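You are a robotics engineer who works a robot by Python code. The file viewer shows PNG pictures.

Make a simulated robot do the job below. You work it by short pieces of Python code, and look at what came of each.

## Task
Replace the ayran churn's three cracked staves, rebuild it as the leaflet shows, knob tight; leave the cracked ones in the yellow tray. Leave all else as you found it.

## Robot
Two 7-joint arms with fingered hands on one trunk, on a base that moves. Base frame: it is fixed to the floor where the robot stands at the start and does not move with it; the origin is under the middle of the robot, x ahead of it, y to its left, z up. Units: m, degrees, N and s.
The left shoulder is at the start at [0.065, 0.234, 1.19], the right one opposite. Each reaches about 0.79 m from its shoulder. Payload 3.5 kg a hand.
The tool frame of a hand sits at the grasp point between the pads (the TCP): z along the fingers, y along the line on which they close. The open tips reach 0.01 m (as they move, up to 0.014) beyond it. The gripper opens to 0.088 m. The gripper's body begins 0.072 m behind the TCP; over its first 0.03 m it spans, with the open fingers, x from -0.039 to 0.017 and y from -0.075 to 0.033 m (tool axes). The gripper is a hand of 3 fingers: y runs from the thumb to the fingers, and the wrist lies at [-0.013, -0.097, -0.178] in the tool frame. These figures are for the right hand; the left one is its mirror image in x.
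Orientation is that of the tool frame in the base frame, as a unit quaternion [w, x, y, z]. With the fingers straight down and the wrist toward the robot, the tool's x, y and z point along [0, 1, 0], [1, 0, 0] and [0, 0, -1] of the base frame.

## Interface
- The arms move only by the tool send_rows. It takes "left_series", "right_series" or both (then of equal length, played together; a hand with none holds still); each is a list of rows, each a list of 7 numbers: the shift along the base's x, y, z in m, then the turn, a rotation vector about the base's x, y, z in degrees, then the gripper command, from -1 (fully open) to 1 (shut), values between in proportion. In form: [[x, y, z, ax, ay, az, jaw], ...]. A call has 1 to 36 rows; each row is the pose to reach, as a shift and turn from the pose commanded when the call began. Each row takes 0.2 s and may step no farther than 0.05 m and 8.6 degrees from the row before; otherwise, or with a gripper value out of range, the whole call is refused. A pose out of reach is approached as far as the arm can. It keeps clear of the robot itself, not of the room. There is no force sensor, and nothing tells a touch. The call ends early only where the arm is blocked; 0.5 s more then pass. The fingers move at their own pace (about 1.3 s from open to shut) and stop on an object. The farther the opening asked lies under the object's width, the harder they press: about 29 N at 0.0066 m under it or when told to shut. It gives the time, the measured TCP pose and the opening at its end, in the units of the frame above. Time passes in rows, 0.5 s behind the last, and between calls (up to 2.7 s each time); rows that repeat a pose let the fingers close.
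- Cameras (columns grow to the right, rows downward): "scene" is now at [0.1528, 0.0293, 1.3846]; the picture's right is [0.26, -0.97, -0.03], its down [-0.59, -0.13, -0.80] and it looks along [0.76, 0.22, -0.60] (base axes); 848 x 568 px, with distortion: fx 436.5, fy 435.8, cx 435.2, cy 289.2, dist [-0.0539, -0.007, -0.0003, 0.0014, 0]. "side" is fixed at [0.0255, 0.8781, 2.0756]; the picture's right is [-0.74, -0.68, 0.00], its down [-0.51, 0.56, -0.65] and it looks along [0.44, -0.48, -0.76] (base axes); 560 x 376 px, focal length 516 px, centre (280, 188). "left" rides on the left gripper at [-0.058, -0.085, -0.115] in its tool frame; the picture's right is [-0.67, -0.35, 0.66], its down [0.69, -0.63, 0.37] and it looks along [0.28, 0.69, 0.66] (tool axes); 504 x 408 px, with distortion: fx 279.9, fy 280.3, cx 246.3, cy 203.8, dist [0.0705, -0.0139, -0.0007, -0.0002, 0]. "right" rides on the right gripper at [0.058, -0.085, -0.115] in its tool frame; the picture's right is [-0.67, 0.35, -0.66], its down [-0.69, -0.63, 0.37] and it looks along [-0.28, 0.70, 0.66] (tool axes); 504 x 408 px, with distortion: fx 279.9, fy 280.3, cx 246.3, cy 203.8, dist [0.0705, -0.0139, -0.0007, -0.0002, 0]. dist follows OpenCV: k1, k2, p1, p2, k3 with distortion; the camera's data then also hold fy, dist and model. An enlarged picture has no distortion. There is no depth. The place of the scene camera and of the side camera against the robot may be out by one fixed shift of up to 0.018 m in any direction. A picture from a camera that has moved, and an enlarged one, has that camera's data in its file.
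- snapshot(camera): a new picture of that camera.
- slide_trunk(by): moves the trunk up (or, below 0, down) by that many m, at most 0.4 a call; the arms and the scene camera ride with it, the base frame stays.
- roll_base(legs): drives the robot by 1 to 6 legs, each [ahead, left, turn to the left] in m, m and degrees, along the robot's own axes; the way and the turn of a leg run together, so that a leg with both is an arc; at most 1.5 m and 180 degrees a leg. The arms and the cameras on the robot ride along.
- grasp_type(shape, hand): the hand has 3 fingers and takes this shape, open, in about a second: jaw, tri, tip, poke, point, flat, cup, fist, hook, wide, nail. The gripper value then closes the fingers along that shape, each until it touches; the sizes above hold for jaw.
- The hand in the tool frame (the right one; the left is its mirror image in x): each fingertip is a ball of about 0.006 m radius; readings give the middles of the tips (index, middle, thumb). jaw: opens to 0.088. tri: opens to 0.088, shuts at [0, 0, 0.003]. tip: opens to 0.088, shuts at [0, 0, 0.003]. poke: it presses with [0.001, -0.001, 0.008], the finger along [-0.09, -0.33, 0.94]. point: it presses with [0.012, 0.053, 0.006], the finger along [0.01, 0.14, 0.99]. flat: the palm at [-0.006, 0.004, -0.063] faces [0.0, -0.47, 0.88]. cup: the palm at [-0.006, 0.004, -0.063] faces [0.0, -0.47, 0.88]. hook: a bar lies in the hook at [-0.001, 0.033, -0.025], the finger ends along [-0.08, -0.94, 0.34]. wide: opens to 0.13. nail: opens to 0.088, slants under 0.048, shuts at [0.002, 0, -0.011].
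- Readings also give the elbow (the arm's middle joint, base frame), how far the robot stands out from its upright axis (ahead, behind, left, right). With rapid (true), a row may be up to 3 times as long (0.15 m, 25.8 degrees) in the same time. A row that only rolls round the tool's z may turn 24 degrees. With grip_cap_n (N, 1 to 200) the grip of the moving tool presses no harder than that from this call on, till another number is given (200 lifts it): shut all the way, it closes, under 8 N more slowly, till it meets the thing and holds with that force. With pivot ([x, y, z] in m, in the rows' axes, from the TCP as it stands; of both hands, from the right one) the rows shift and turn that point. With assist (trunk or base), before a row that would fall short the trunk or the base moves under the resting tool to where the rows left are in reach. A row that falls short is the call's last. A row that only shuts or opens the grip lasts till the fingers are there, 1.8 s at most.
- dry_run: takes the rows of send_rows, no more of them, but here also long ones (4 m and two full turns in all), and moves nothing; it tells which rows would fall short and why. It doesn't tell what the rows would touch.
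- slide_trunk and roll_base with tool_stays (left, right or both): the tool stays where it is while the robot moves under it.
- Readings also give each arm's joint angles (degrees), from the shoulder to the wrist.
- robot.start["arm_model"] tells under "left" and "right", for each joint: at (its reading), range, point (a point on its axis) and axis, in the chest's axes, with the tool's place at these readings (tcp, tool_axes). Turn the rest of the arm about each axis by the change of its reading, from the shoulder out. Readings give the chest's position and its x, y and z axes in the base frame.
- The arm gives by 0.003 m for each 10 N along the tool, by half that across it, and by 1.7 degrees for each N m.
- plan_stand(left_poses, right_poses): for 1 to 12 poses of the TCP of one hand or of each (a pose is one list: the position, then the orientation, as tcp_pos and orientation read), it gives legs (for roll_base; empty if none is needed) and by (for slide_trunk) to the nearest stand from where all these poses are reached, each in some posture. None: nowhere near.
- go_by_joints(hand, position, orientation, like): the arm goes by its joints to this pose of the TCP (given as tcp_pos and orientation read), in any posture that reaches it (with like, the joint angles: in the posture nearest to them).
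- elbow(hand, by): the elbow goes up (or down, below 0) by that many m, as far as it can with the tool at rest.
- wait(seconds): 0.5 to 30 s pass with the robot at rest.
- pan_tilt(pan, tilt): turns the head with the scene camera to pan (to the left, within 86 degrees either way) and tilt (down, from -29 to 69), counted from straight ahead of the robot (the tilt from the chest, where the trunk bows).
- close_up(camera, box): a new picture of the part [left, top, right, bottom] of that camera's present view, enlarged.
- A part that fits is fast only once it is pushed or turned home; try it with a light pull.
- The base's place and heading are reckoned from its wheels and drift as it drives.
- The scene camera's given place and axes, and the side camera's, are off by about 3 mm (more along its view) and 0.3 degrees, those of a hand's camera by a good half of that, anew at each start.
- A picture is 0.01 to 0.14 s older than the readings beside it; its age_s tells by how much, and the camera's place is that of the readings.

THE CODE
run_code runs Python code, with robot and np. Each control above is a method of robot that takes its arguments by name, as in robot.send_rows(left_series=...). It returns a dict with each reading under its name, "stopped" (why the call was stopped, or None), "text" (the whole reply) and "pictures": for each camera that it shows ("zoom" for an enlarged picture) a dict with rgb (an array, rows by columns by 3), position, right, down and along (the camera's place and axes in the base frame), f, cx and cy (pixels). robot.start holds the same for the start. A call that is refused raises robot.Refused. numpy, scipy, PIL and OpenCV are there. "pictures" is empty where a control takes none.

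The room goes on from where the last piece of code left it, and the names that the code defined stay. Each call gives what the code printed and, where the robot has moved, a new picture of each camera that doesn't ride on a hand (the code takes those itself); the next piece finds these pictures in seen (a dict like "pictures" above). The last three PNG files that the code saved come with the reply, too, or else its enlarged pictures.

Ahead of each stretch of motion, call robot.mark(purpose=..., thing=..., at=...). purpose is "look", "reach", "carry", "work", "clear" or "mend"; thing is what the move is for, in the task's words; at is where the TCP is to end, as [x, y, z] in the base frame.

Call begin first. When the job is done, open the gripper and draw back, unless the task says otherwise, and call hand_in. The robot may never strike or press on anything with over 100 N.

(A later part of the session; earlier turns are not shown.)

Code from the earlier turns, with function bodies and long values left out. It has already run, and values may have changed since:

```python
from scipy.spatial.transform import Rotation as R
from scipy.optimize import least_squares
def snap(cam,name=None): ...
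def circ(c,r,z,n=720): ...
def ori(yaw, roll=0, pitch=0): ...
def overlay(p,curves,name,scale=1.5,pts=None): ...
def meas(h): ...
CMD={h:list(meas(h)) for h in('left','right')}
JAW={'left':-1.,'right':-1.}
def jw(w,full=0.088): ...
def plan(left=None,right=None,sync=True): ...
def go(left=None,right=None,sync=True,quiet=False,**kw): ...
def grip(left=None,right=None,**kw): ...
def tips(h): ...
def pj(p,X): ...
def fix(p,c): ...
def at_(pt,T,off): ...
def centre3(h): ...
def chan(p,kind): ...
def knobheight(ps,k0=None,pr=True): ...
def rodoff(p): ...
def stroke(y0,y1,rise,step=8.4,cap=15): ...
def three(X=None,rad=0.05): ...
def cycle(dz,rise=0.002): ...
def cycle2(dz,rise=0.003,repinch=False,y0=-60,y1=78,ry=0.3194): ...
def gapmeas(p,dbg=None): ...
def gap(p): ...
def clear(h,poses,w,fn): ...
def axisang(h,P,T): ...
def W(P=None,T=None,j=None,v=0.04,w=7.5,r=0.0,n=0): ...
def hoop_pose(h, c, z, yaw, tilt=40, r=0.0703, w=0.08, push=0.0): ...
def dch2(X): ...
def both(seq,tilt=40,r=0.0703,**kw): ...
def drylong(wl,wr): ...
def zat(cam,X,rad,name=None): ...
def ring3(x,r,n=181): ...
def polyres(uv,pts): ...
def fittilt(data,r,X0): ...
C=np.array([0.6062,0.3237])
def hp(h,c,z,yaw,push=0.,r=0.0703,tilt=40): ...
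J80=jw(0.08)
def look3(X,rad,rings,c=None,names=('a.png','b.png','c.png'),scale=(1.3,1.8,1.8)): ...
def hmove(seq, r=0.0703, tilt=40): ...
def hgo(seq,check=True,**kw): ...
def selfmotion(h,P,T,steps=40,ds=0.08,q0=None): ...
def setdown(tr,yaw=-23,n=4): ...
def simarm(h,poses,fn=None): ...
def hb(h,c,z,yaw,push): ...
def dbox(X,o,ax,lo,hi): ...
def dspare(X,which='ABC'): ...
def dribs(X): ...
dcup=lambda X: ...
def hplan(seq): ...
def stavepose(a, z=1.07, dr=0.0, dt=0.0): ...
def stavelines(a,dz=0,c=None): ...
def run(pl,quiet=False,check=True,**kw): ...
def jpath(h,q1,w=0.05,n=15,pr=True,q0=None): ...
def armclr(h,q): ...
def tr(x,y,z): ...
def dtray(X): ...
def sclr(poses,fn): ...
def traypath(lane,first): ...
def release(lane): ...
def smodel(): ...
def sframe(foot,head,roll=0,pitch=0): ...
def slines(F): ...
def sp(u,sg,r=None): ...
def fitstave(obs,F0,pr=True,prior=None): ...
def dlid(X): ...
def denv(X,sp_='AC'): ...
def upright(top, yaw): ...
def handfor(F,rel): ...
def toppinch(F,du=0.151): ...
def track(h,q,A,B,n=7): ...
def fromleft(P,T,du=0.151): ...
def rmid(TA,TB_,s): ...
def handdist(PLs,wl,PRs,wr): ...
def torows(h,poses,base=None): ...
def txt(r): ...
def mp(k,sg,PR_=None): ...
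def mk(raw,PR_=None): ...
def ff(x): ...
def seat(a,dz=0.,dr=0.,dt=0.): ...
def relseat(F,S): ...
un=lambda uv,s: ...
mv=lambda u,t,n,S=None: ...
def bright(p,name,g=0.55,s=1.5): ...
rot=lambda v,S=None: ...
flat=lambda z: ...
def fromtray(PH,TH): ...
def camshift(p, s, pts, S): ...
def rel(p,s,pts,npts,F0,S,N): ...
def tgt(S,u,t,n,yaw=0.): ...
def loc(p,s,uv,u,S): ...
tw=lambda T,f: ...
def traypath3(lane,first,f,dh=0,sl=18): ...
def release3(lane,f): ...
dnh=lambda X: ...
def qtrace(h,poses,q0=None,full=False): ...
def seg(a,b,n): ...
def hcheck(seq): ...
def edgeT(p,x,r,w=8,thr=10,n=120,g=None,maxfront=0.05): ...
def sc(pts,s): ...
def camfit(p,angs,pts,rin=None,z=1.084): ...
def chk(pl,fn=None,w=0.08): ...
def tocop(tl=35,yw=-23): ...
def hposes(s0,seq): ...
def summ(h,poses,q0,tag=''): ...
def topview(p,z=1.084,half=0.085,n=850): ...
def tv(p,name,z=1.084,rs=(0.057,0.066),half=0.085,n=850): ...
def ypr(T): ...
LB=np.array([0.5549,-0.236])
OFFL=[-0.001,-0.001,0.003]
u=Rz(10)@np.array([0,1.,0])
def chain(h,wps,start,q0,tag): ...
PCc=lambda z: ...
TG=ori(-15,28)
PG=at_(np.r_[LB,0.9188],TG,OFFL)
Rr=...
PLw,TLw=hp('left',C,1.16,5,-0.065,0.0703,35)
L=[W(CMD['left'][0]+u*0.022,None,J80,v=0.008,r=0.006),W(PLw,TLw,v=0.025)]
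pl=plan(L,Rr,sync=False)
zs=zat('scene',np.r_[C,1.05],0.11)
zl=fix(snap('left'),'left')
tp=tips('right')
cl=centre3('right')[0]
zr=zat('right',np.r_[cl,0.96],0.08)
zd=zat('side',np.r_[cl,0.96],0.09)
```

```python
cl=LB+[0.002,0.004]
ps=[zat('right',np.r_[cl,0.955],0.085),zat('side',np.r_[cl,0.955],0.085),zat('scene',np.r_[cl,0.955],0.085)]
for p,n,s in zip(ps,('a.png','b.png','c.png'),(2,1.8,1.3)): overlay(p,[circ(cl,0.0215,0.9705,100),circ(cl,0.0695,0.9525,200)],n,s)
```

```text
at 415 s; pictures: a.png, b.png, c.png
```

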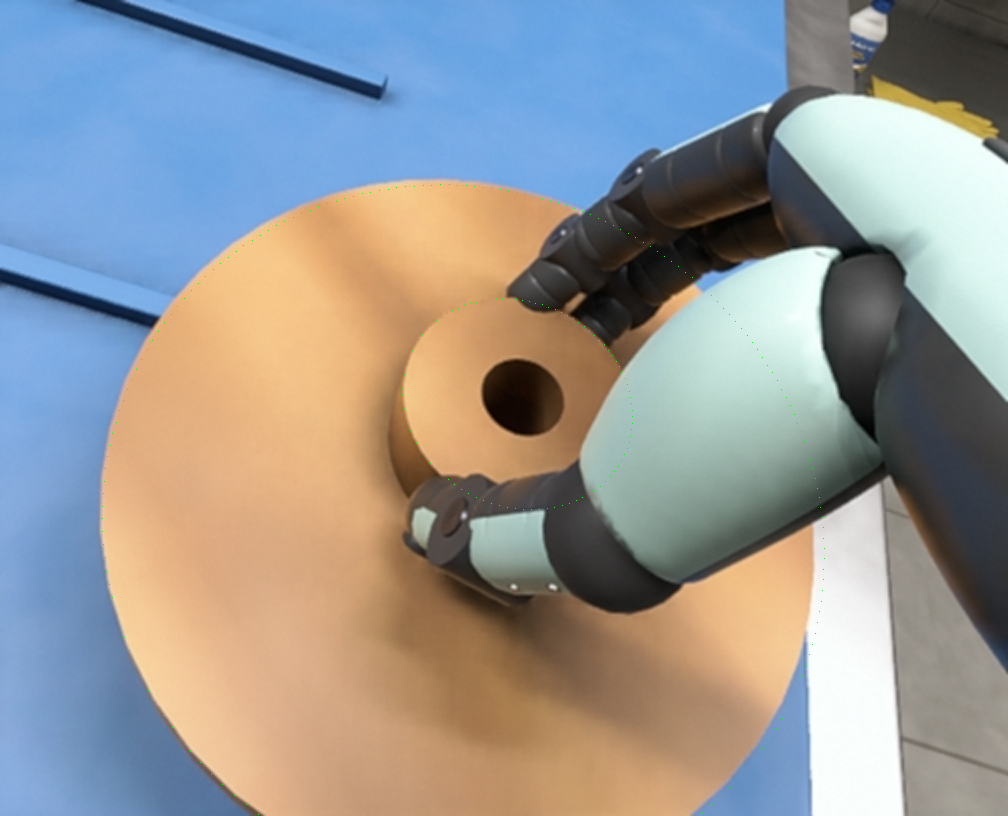

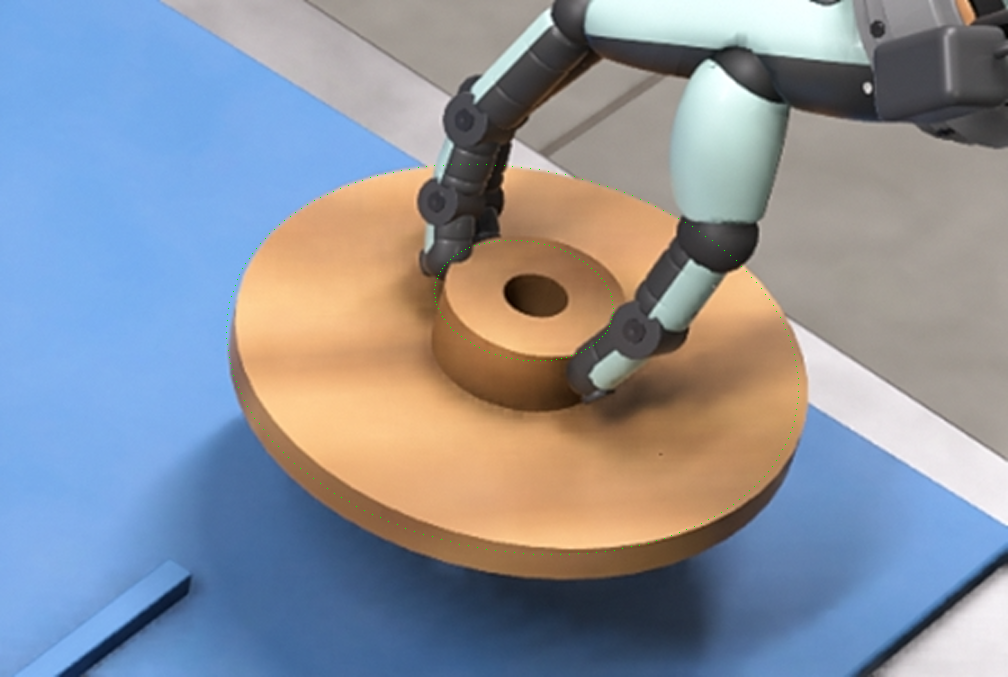

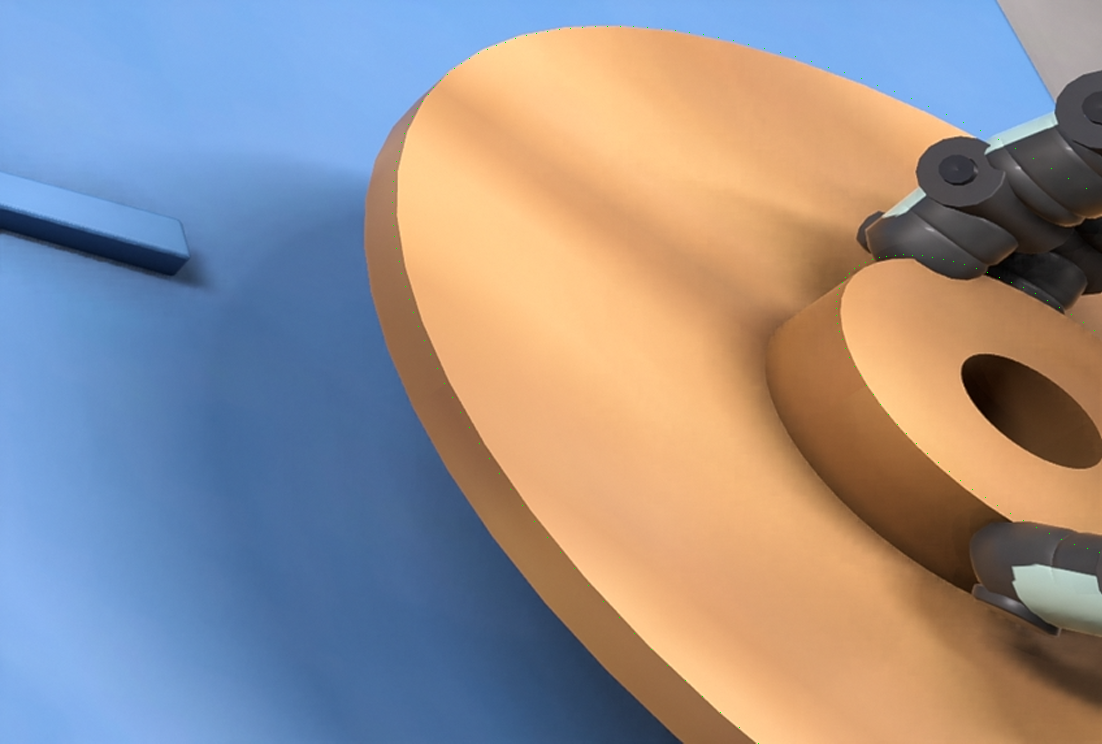

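```python
Pm,Tm=meas('right'); LOFF=Tm.T@(np.r_[cl,0.9525]-Pm); print('lid top centre in tool',LOFF)
pst=[zat(c_,np.r_[C,1.18],0.025) for c_ in('scene','side')]
for p,n in zip(pst,('a.png','b.png')): overlay(p,[circ(C,0.004,1.187,60),circ(C,0.007,1.172,60)],n,1)
TLc=ori(20,28); PLid=lambda z,d=(0,0):at_(np.r_[C+np.array(d),z],TLc,LOFF)
Rr=[W([0.585,-0.06,1.14],ori(0,28),r=0.08,v=0.035),W(PLid(1.236)+[0,-0.15,0],ori(12,28),r=0.06,v=0.035),W(PLid(1.232),TLc,r=0.008,v=0.03),W(PLid(1.214),v=0.009)]
pl=plan(None,Rr); chk(pl)
print([round(float(dch2(np.r_[circ((P+T@LOFF)[:2],0.0695,(P+T@LOFF)[2]-0.01,90),circ((P+T@LOFF)[:2],0.055,(P+T@LOFF)[2]-0.019,90),circ((P+T@LOFF)[:2],0.03,(P+T@LOFF)[2]-0.019,60),circ((P+T@LOFF)[:2],0.008,(P+T@LOFF)[2]-0.019,20)]).min()),3) for P,T,j in pl['right']])
```

```text
lid top centre in tool [-0.0055 -0.0011  0.013 ]
22 ['every row is in reach']
right end [121.  15. -67.  65. 108. -73.  92.] [ 0.47 -0.07  1.31] min [ 69.  15. -79.  63.  60. -77.  91.] max [122. 107. -66. 137. 110. -35. 109.] err 0.0002 arm 0.175 hand 0.047
[0.37, 0.353, 0.337, 0.321, 0.297, 0.275, 0.251, 0.226, 0.201, 0.177, 0.157, 0.143, 0.129, 0.101, 0.074, 0.053, 0.037, 0.028, 0.027, 0.024, 0.017, 0.008]
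at 415 s; pictures: scene, side, a.png, b.png
```

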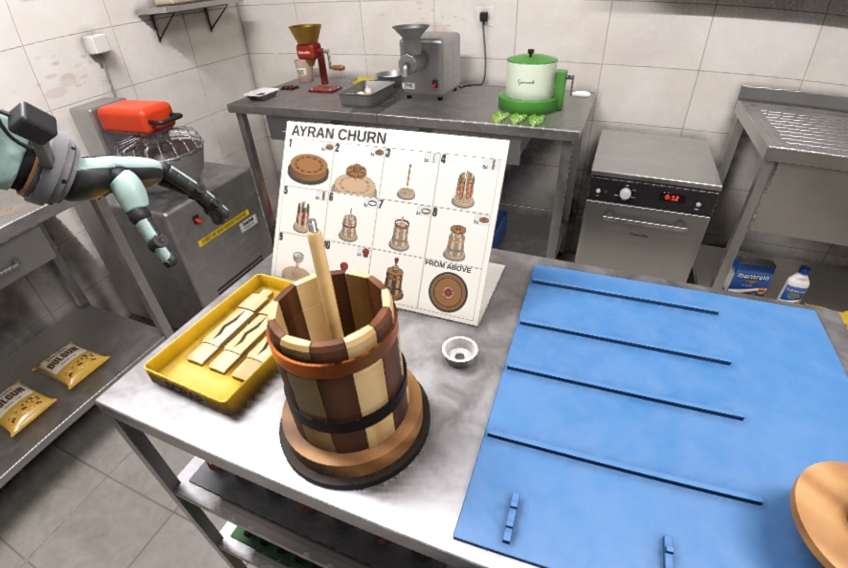

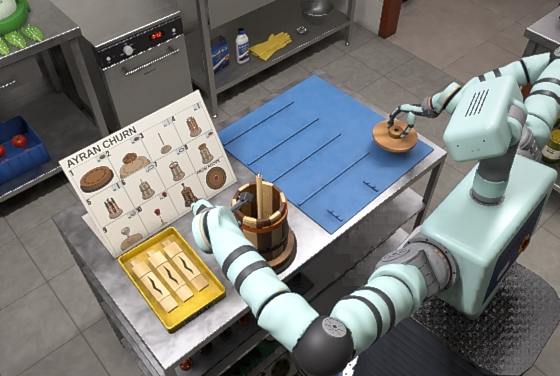

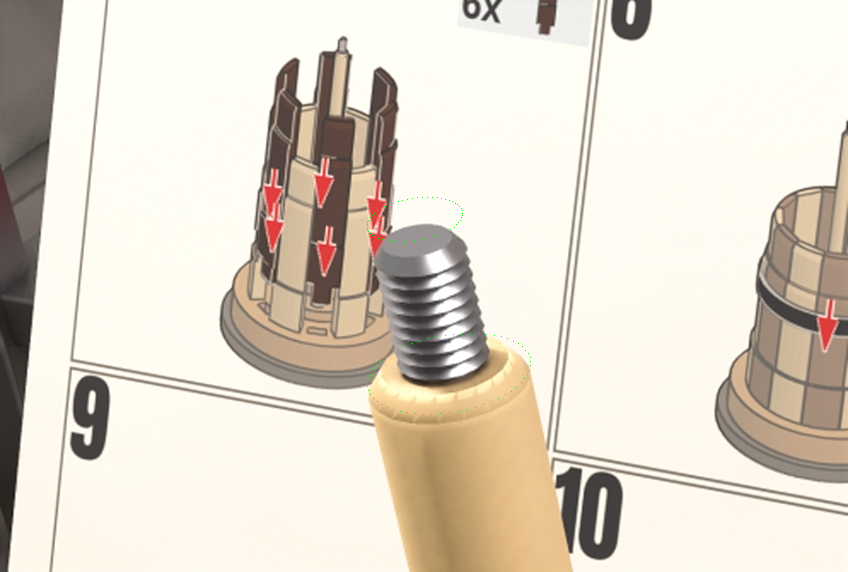

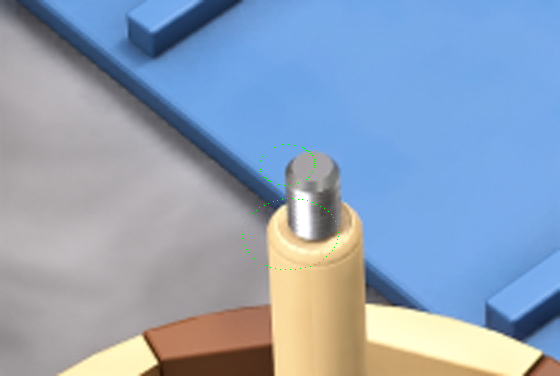

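```python
zl0=zat('left',np.r_[C,1.175],0.035); overlay(zl0,[circ(C,0.004,1.185,60),circ(C,0.007,1.172,60)],'c.png',1.5)
run(pl)
Pm,Tm=meas('right'); X=Pm+Tm@LOFF; print('lid centre by hand',X,(X[:2]-C)*1000)
ps=[zat(c_,np.r_[C,1.21],0.085) for c_ in('scene','right')]
for p,n,s in zip(ps,('a.png','b.png'),(1.3,2)): overlay(p,[circ(C,0.0215,1.232,100),circ(C,0.0078,1.232,60),circ(C,0.0695,1.214,200)],n,s)
```

```text
left P [0.5942 0.4546 1.1608] err mm [-0.8  1.9  0.2] deg [0.1 0.1 0.2] w 0.0786 q [46.2, 118.4, -36.9, 109.0, 146.8, -48.0, 37.7] elb [0.2003, 0.5919, 1.309]
right P [0.6079 0.3236 1.2287] err mm [0.2 0.7 0.7] deg [ 0.2  0.2 -0.3] w 0.0356 q [121.5, 16.3, -69.1, 66.7, 108.4, -71.5, 93.3] elb [0.469, -0.0723, 1.32]
lid centre by hand [0.6064 0.3244 1.2147] [0.1735 0.7496]
at 421 s; pictures: scene, side, c.png, a.png, b.png
```

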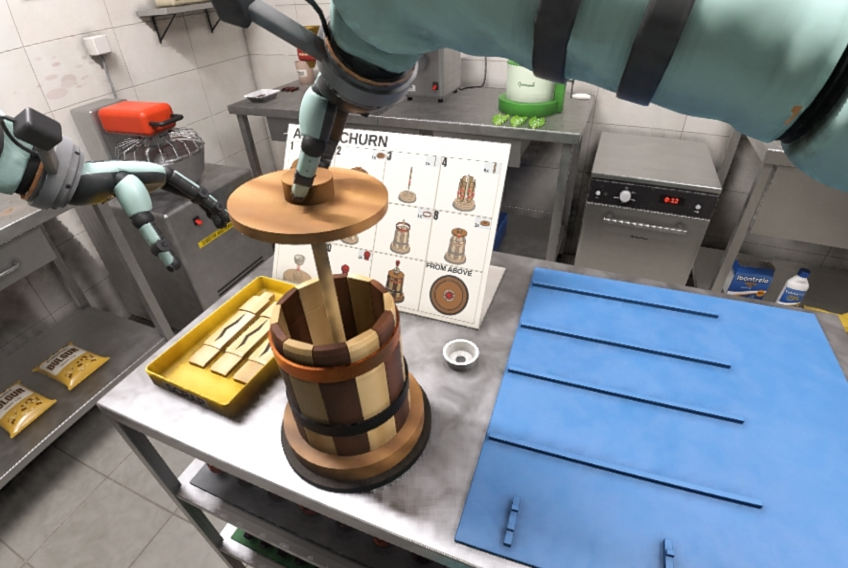

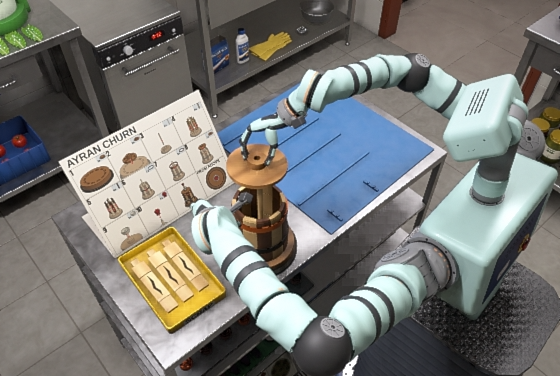

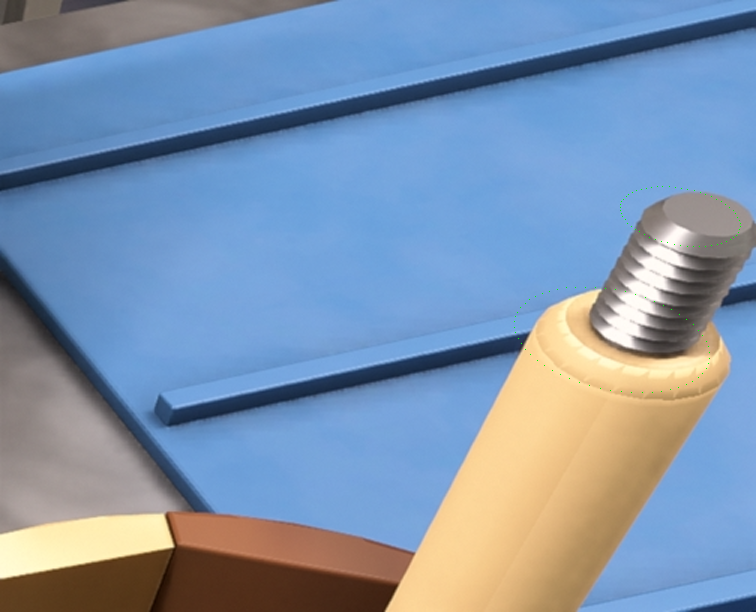

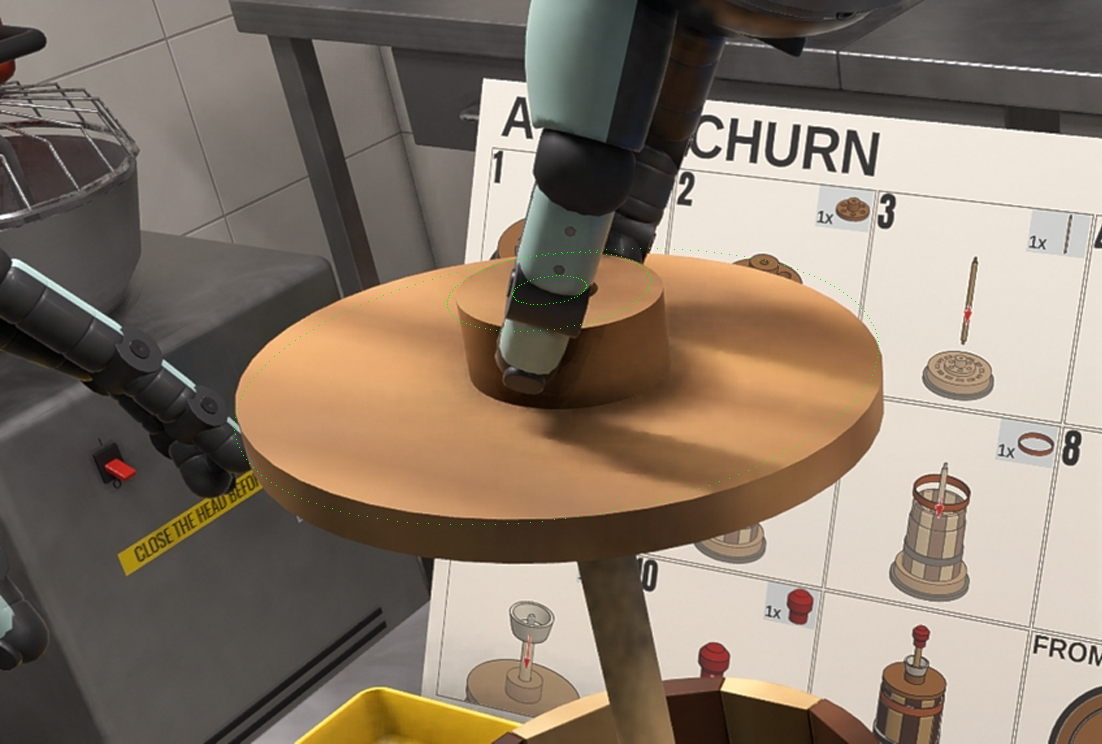

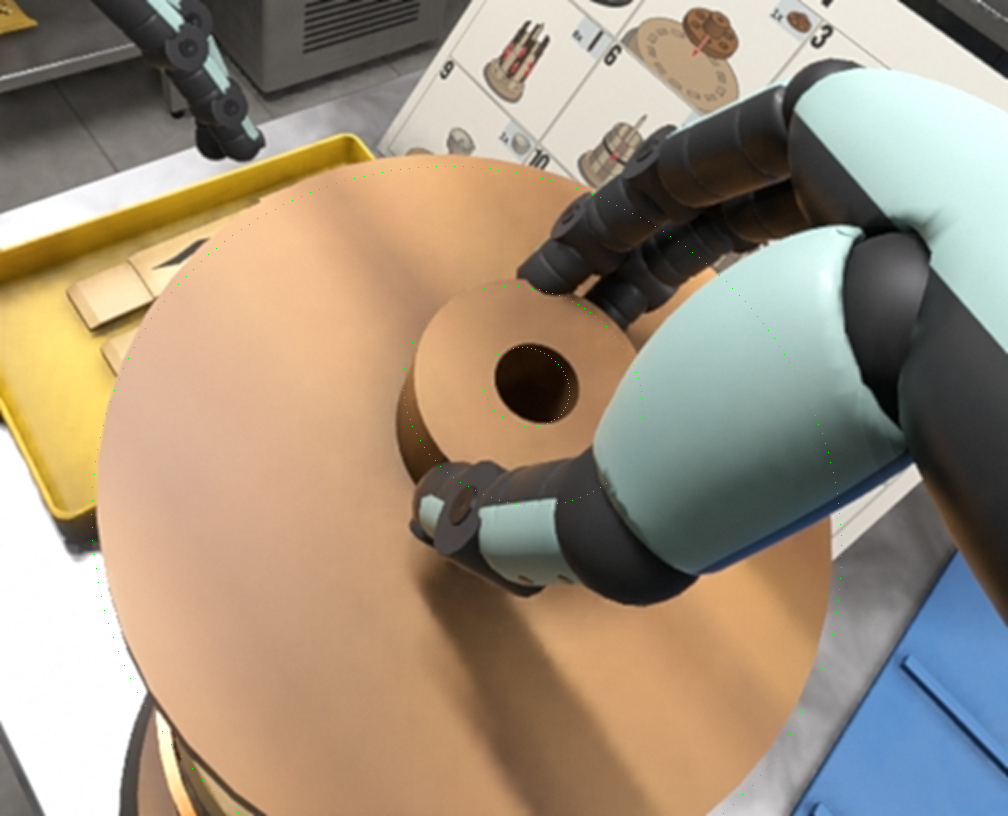

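```python
def rigfit(obs,X0):
    # obs: (picture, radius, height over the reference, points)
    def rg(x,r,h):
        n=R.from_rotvec([x[3],x[4],0]).apply([0,0,1.]); return ring3(np.r_[x[:3]+n*h,x[3:]],r)
    f=lambda x:np.concatenate([polyres(pj(p,rg(x,r,h)),pts)*np.linalg.norm(p['position']-X0)/p['f']*1000 for p,r,h,pts in obs])
    s=least_squares(f,np.r_[X0,0,0],loss='soft_l1',f_scale=.5,x_scale=[.001]*3+[.01]*2); return s.x,np.round(s.fun,1),rg
obs=[(ps[0],0.0695,0,sc([(235,402),(260,350),(330,305),(420,272),(700,257),(790,278),(860,322),(882,362),(260,460),(340,500),(450,519),(570,518),(700,492),(800,452),(860,405)],1.3)),
     (ps[0],0.0215,0.018,sc([(454,297),(480,266),(640,262),(665,288),(620,321),(500,325)],1.3)),
     (ps[1],0.0695,0,sc([(98,480),(125,355),(200,250),(300,182),(430,155),(560,176),(108,600),(160,720),(830,560),(800,690),(750,778)],2)),
     (ps[1],0.0078,0.018,sc([(495,380),(537,343),(579,386),(540,423)],2)),
     (ps[1],0.0215,0.018,sc([(415,370),(440,307),(500,279),(610,318)],2))]
for o in (obs,obs[:2],obs[2:]):
    x,res,rg=rigfit(o,np.r_[C,1.214]); n=R.from_rotvec([x[3],x[4],0]).apply([0,0,1.])
    print(np.round((x[:2]-C)*1000,1),round(x[2],4),np.degrees(x[3:]).round(1),'mouth',np.round((x[:3]-0.019*n-np.r_[C,1.185])*1000,1),np.abs(res).max())
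x,res,rg=rigfit(obs,np.r_[C,1.214]); print(res)
zs=zat('scene',np.r_[C,1.12],0.06); overlay(zs,[circ(C,0.007,z_,60) for z_ in(1.10,1.13,1.16)]+[circ(C,0.057,1.084,200)],'a.png',1.3)
zl=fix(snap('left'),'left'); overlay(zl,[rg(x,0.0695,0),rg(x,0.0695,-0.0103),circ(C,0.057,1.084,200)],'c.png',2)
```

```text
[1.4 0.4] 1.2137 [3.  1.3] mouth [0.9 1.5 9.8] 2.1
[2.  0.7] 1.2133 [3.  1.2] mouth [1.6 1.7 9.3] 1.9
[1.1 0.2] 1.2147 [3.3 1.5] mouth [ 0.6  1.3 10.7] 1.2
[ 0.8  0.1  0.3 -0.   0.4  0.3  0.6 -0.6 -0.3 -0.4 -0.4 -0.3  0.5  0.7  0.7  0.4 -0.4 -0.4 -2.1 -1.3  0.   0.2 -0.2 -0.  -0.5 -0.4 -0.3 -0.6 -1.6  0.3  0.3 -0.9  0.6 -0.3 -0.6  0.   0.2 -0.5 -0.7
 -0.7]
at 421 s; pictures: a.png, c.png
```

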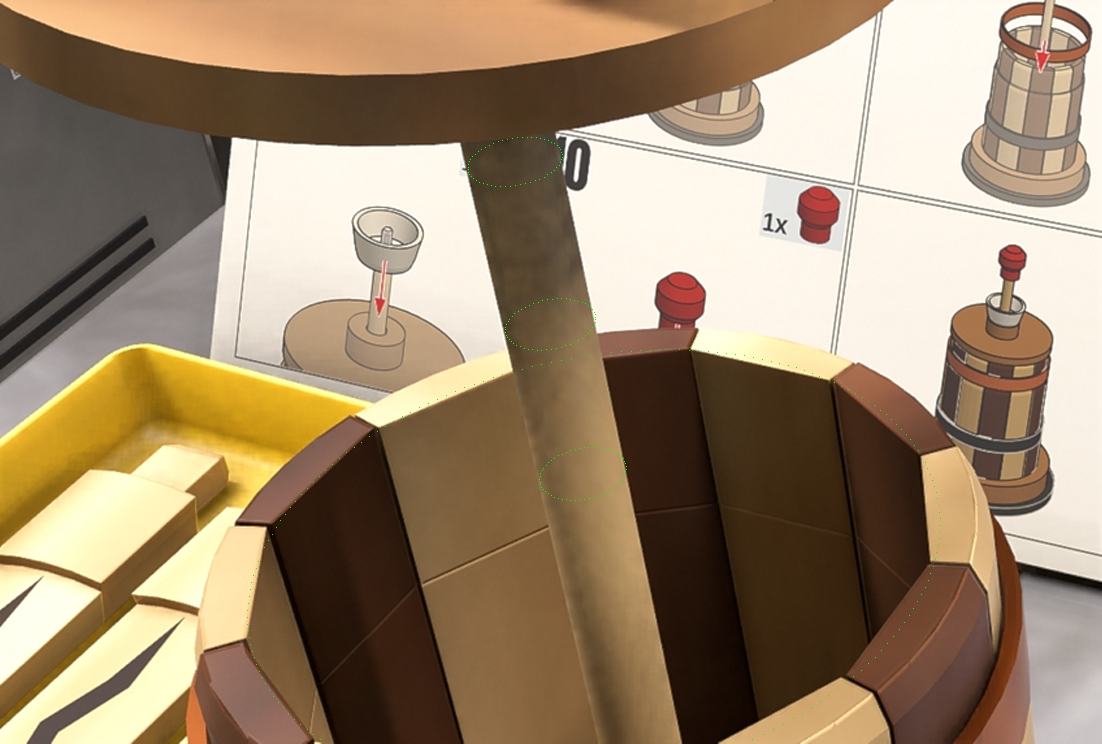

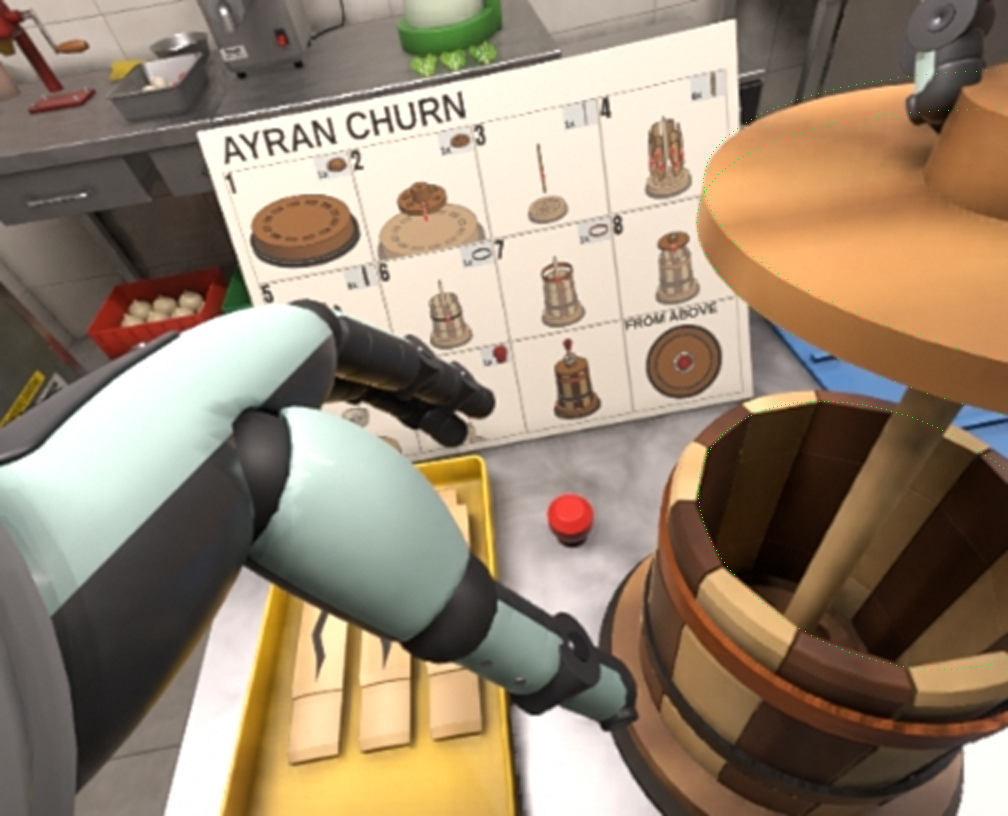

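```python
Mc=R.from_rotvec([x[3],x[4],0]).as_matrix().T
Pc,Tc=CMD['right']; Pm,Tm=meas('right')
LOFF=Tm.T@(x[:3]-Pm); TLc=Mc@Tc; err=Pm-Pc; print(LOFF,ypr(TLc),err)
PLid=lambda z,d=(0,0):at_(np.r_[C+np.array(d),z],TLc,LOFF)
d0=(-0.0006,-0.0008)
go(right=[W(PLid(1.208,d0),TLc,n=2),W(PLid(1.180,d0),v=0.004)])
ps=[zat(c_,np.r_[C,1.18],0.085) for c_ in('scene','right')]
for p,n,s in zip(ps,('a.png','b.png'),(1.3,2)): overlay(p,[circ(C,0.0215,1.198,100),circ(C,0.0078,1.198,60),circ(C,0.0695,1.180,200)],n,s)
```

```text
[-0.0065 -0.0001  0.0135] [20.1 24.7  0.2] [0.0002 0.0007 0.0007]
left P [0.5942 0.4547 1.1608] err mm [-0.8  2.   0.2] deg [0.1 0.1 0.2] w 0.0786 q [46.2, 118.4, -36.9, 109.0, 146.8, -48.0, 37.8] elb [0.2003, 0.5919, 1.309]
right P [0.6047 0.3236 1.195 ] err mm [-0.8  0.4  0. ] deg [ 0.1 -0.   0.1] w 0.0356 q [120.1, 15.7, -71.7, 70.0, 104.8, -70.9, 95.2] elb [0.4718, -0.0696, 1.3087]
at 423 s; pictures: scene, side, a.png, b.png
```

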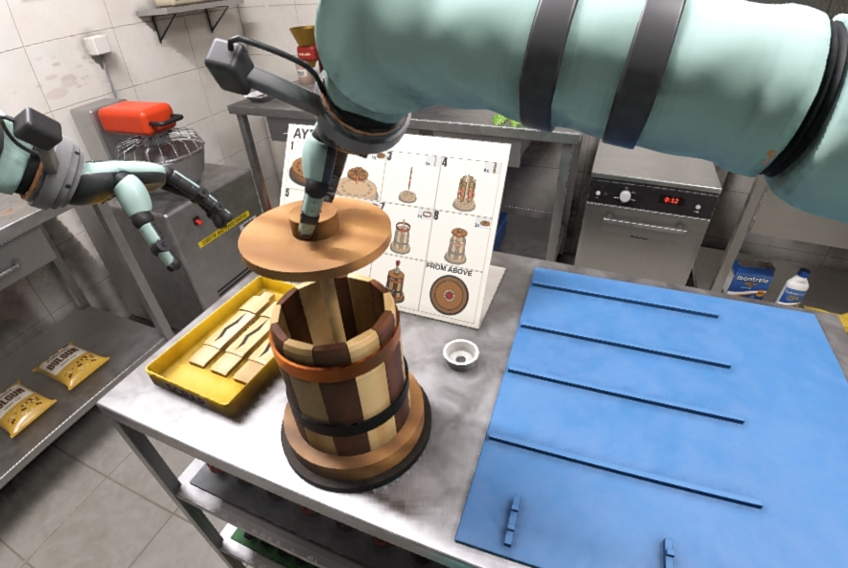

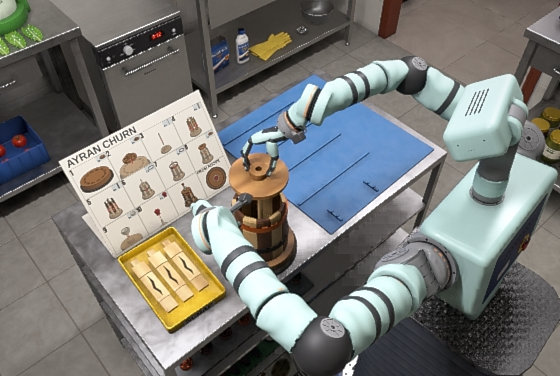

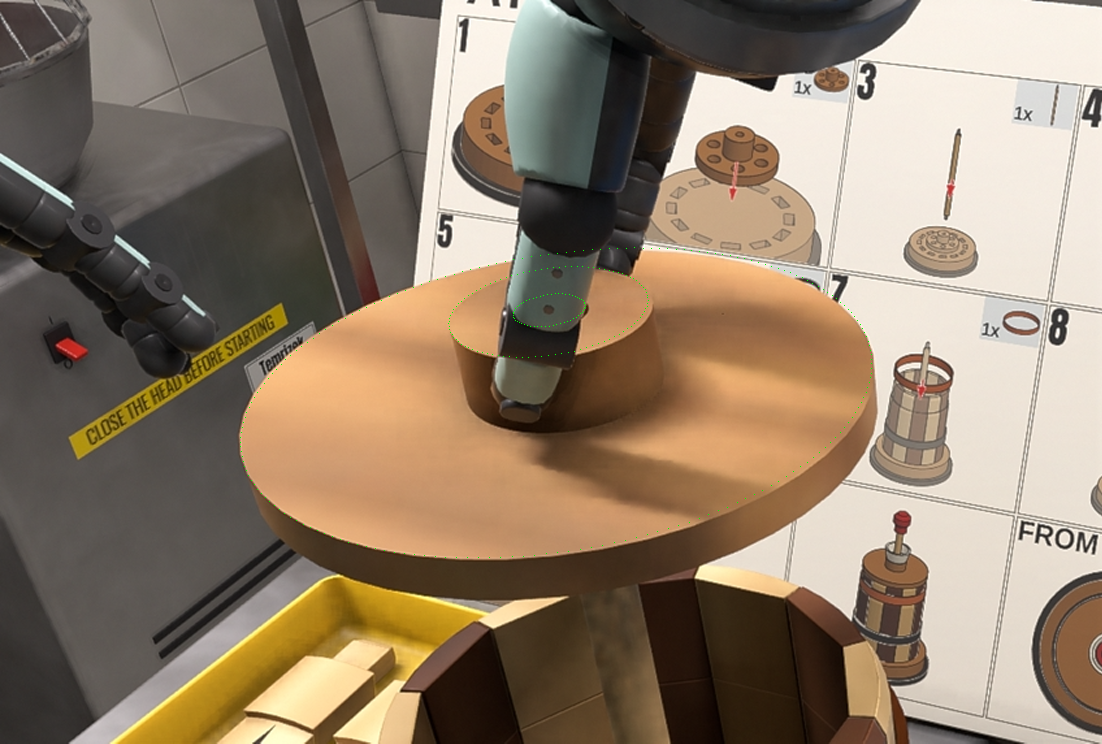

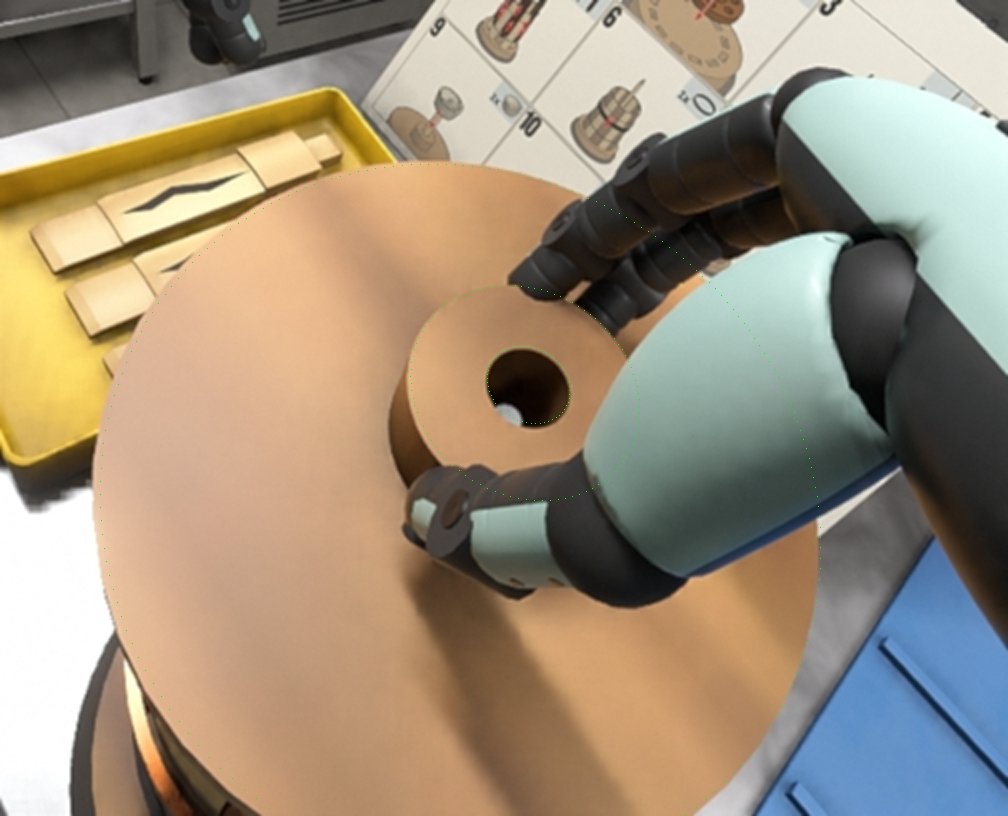

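```python
go(right=[W(PLid(1.165,(0,-0.0005)),v=0.006),W(PLid(1.106,(0.0003,-0.0003)),v=0.01)])
ps=[zat(c_,np.r_[C,1.10],0.085) for c_ in('scene','right','left')]
for p,n,s in zip(ps,('a.png','b.png','c.png'),(1.3,2,2)): overlay(p,[circ(C,0.0215,1.124,100),circ(C,0.0695,1.106,300),circ(C,0.0703,1.065,150)],n,s)
```

```text
left P [0.5947 0.4548 1.1607] err mm [-0.3  2.1  0.1] deg [0.1 0.1 0.2] w 0.0786 q [46.6, 118.7, -36.6, 108.8, 147.3, -48.6, 37.9] elb [0.1992, 0.5918, 1.3076]
right P [0.6066 0.3235 1.12  ] err mm [ 0.2 -0.2 -1. ] deg [ 0.1 -0.1  0.1] w 0.0356 q [115.5, 15.5, -78.0, 76.2, 95.6, -63.0, 99.9] elb [0.4855, -0.0738, 1.2782]
at 425 s; pictures: scene, side, a.png, b.png, c.png
```

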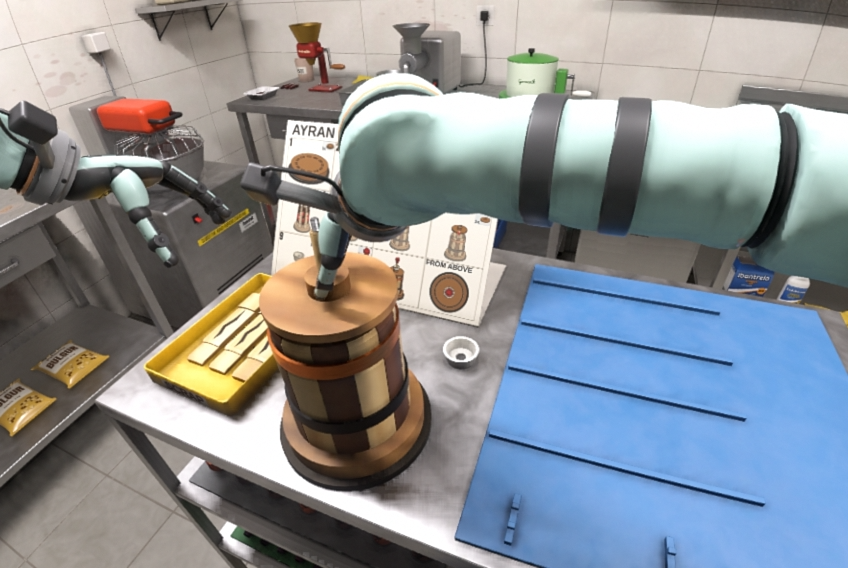

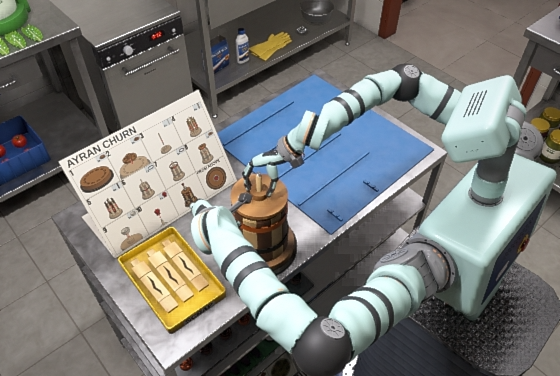

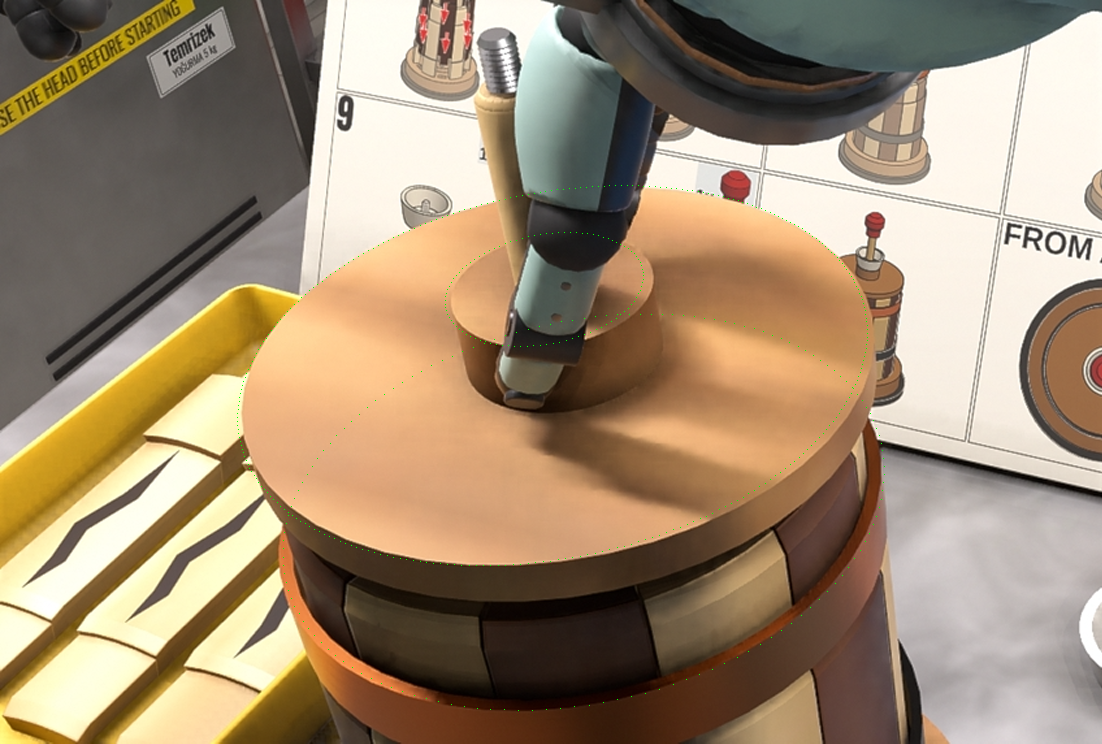

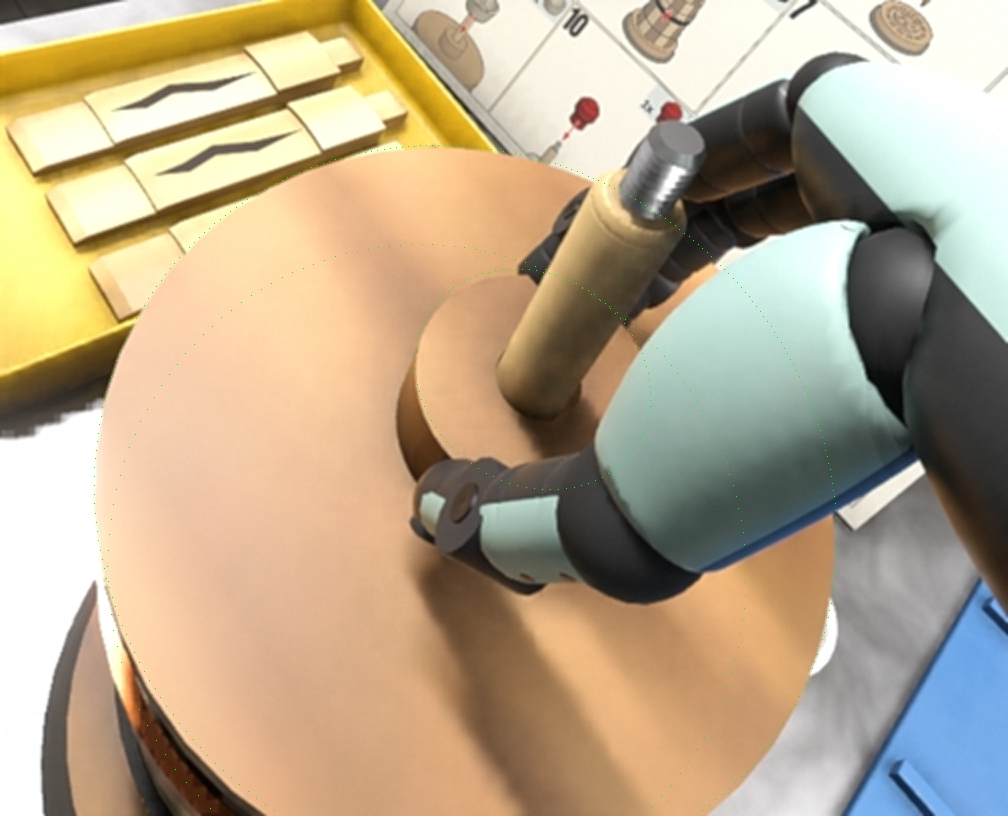

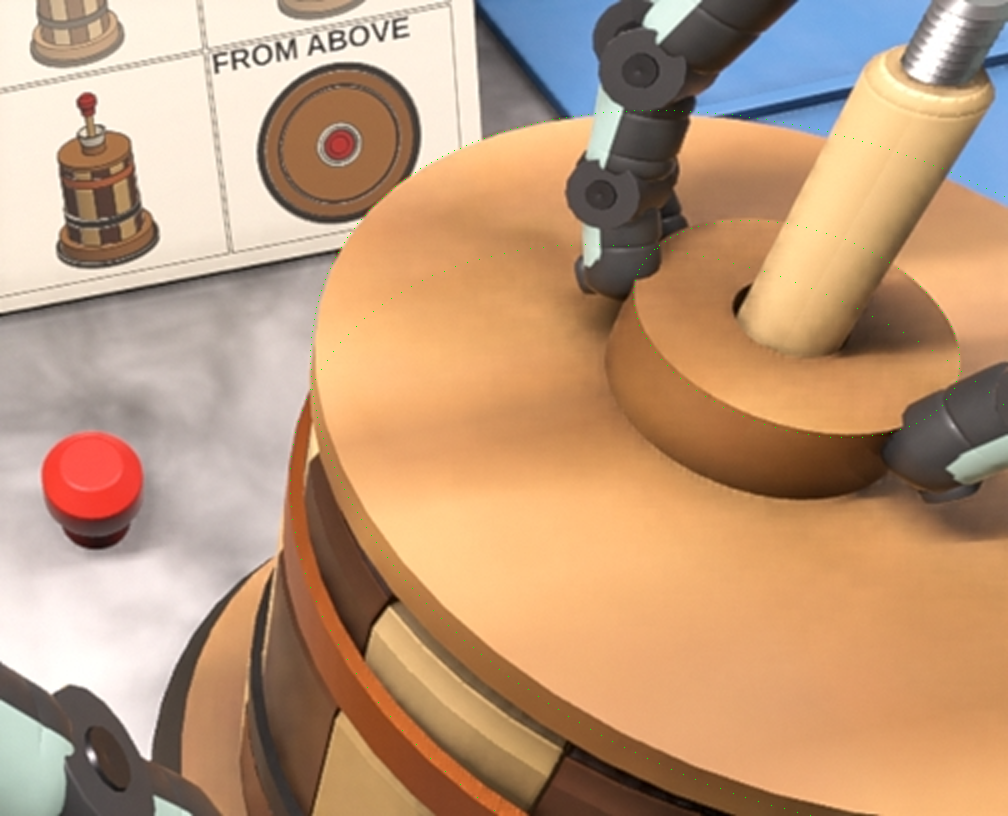

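```python
robot.mark(purpose='work',thing='lid',at=[float(v) for v in PLid(1.0925)])
go(right=[W(PLid(1.0925,(0.0001,-0.0002)),v=0.003)])
ps=[zat(c_,np.r_[C,1.095],0.085) for c_ in('scene','right','left')]
for p,n,s in zip(ps,('a.png','b.png','c.png'),(1.3,2,2)): overlay(p,[circ(C,0.0215,1.1124,100),circ(C,0.0695,1.0943,300),circ(C,0.0703,1.065,150)],n,s)
```

```text
left P [0.5943 0.4548 1.1609] err mm [-0.7  2.1  0.3] deg [0.1 0.1 0.2] w 0.0786 q [46.5, 118.6, -36.5, 108.8, 147.2, -48.7, 38.0] elb [0.1992, 0.5918, 1.3076]
right P [0.6056 0.3231 1.1094] err mm [-0.6 -0.7  1.9] deg [ 0.1 -0.1  0.1] w 0.0356 q [114.4, 15.2, -78.7, 76.9, 93.7, -62.1, 100.8] elb [0.4886, -0.0752, 1.2759]
at 426 s; pictures: scene, side, a.png, b.png, c.png
```

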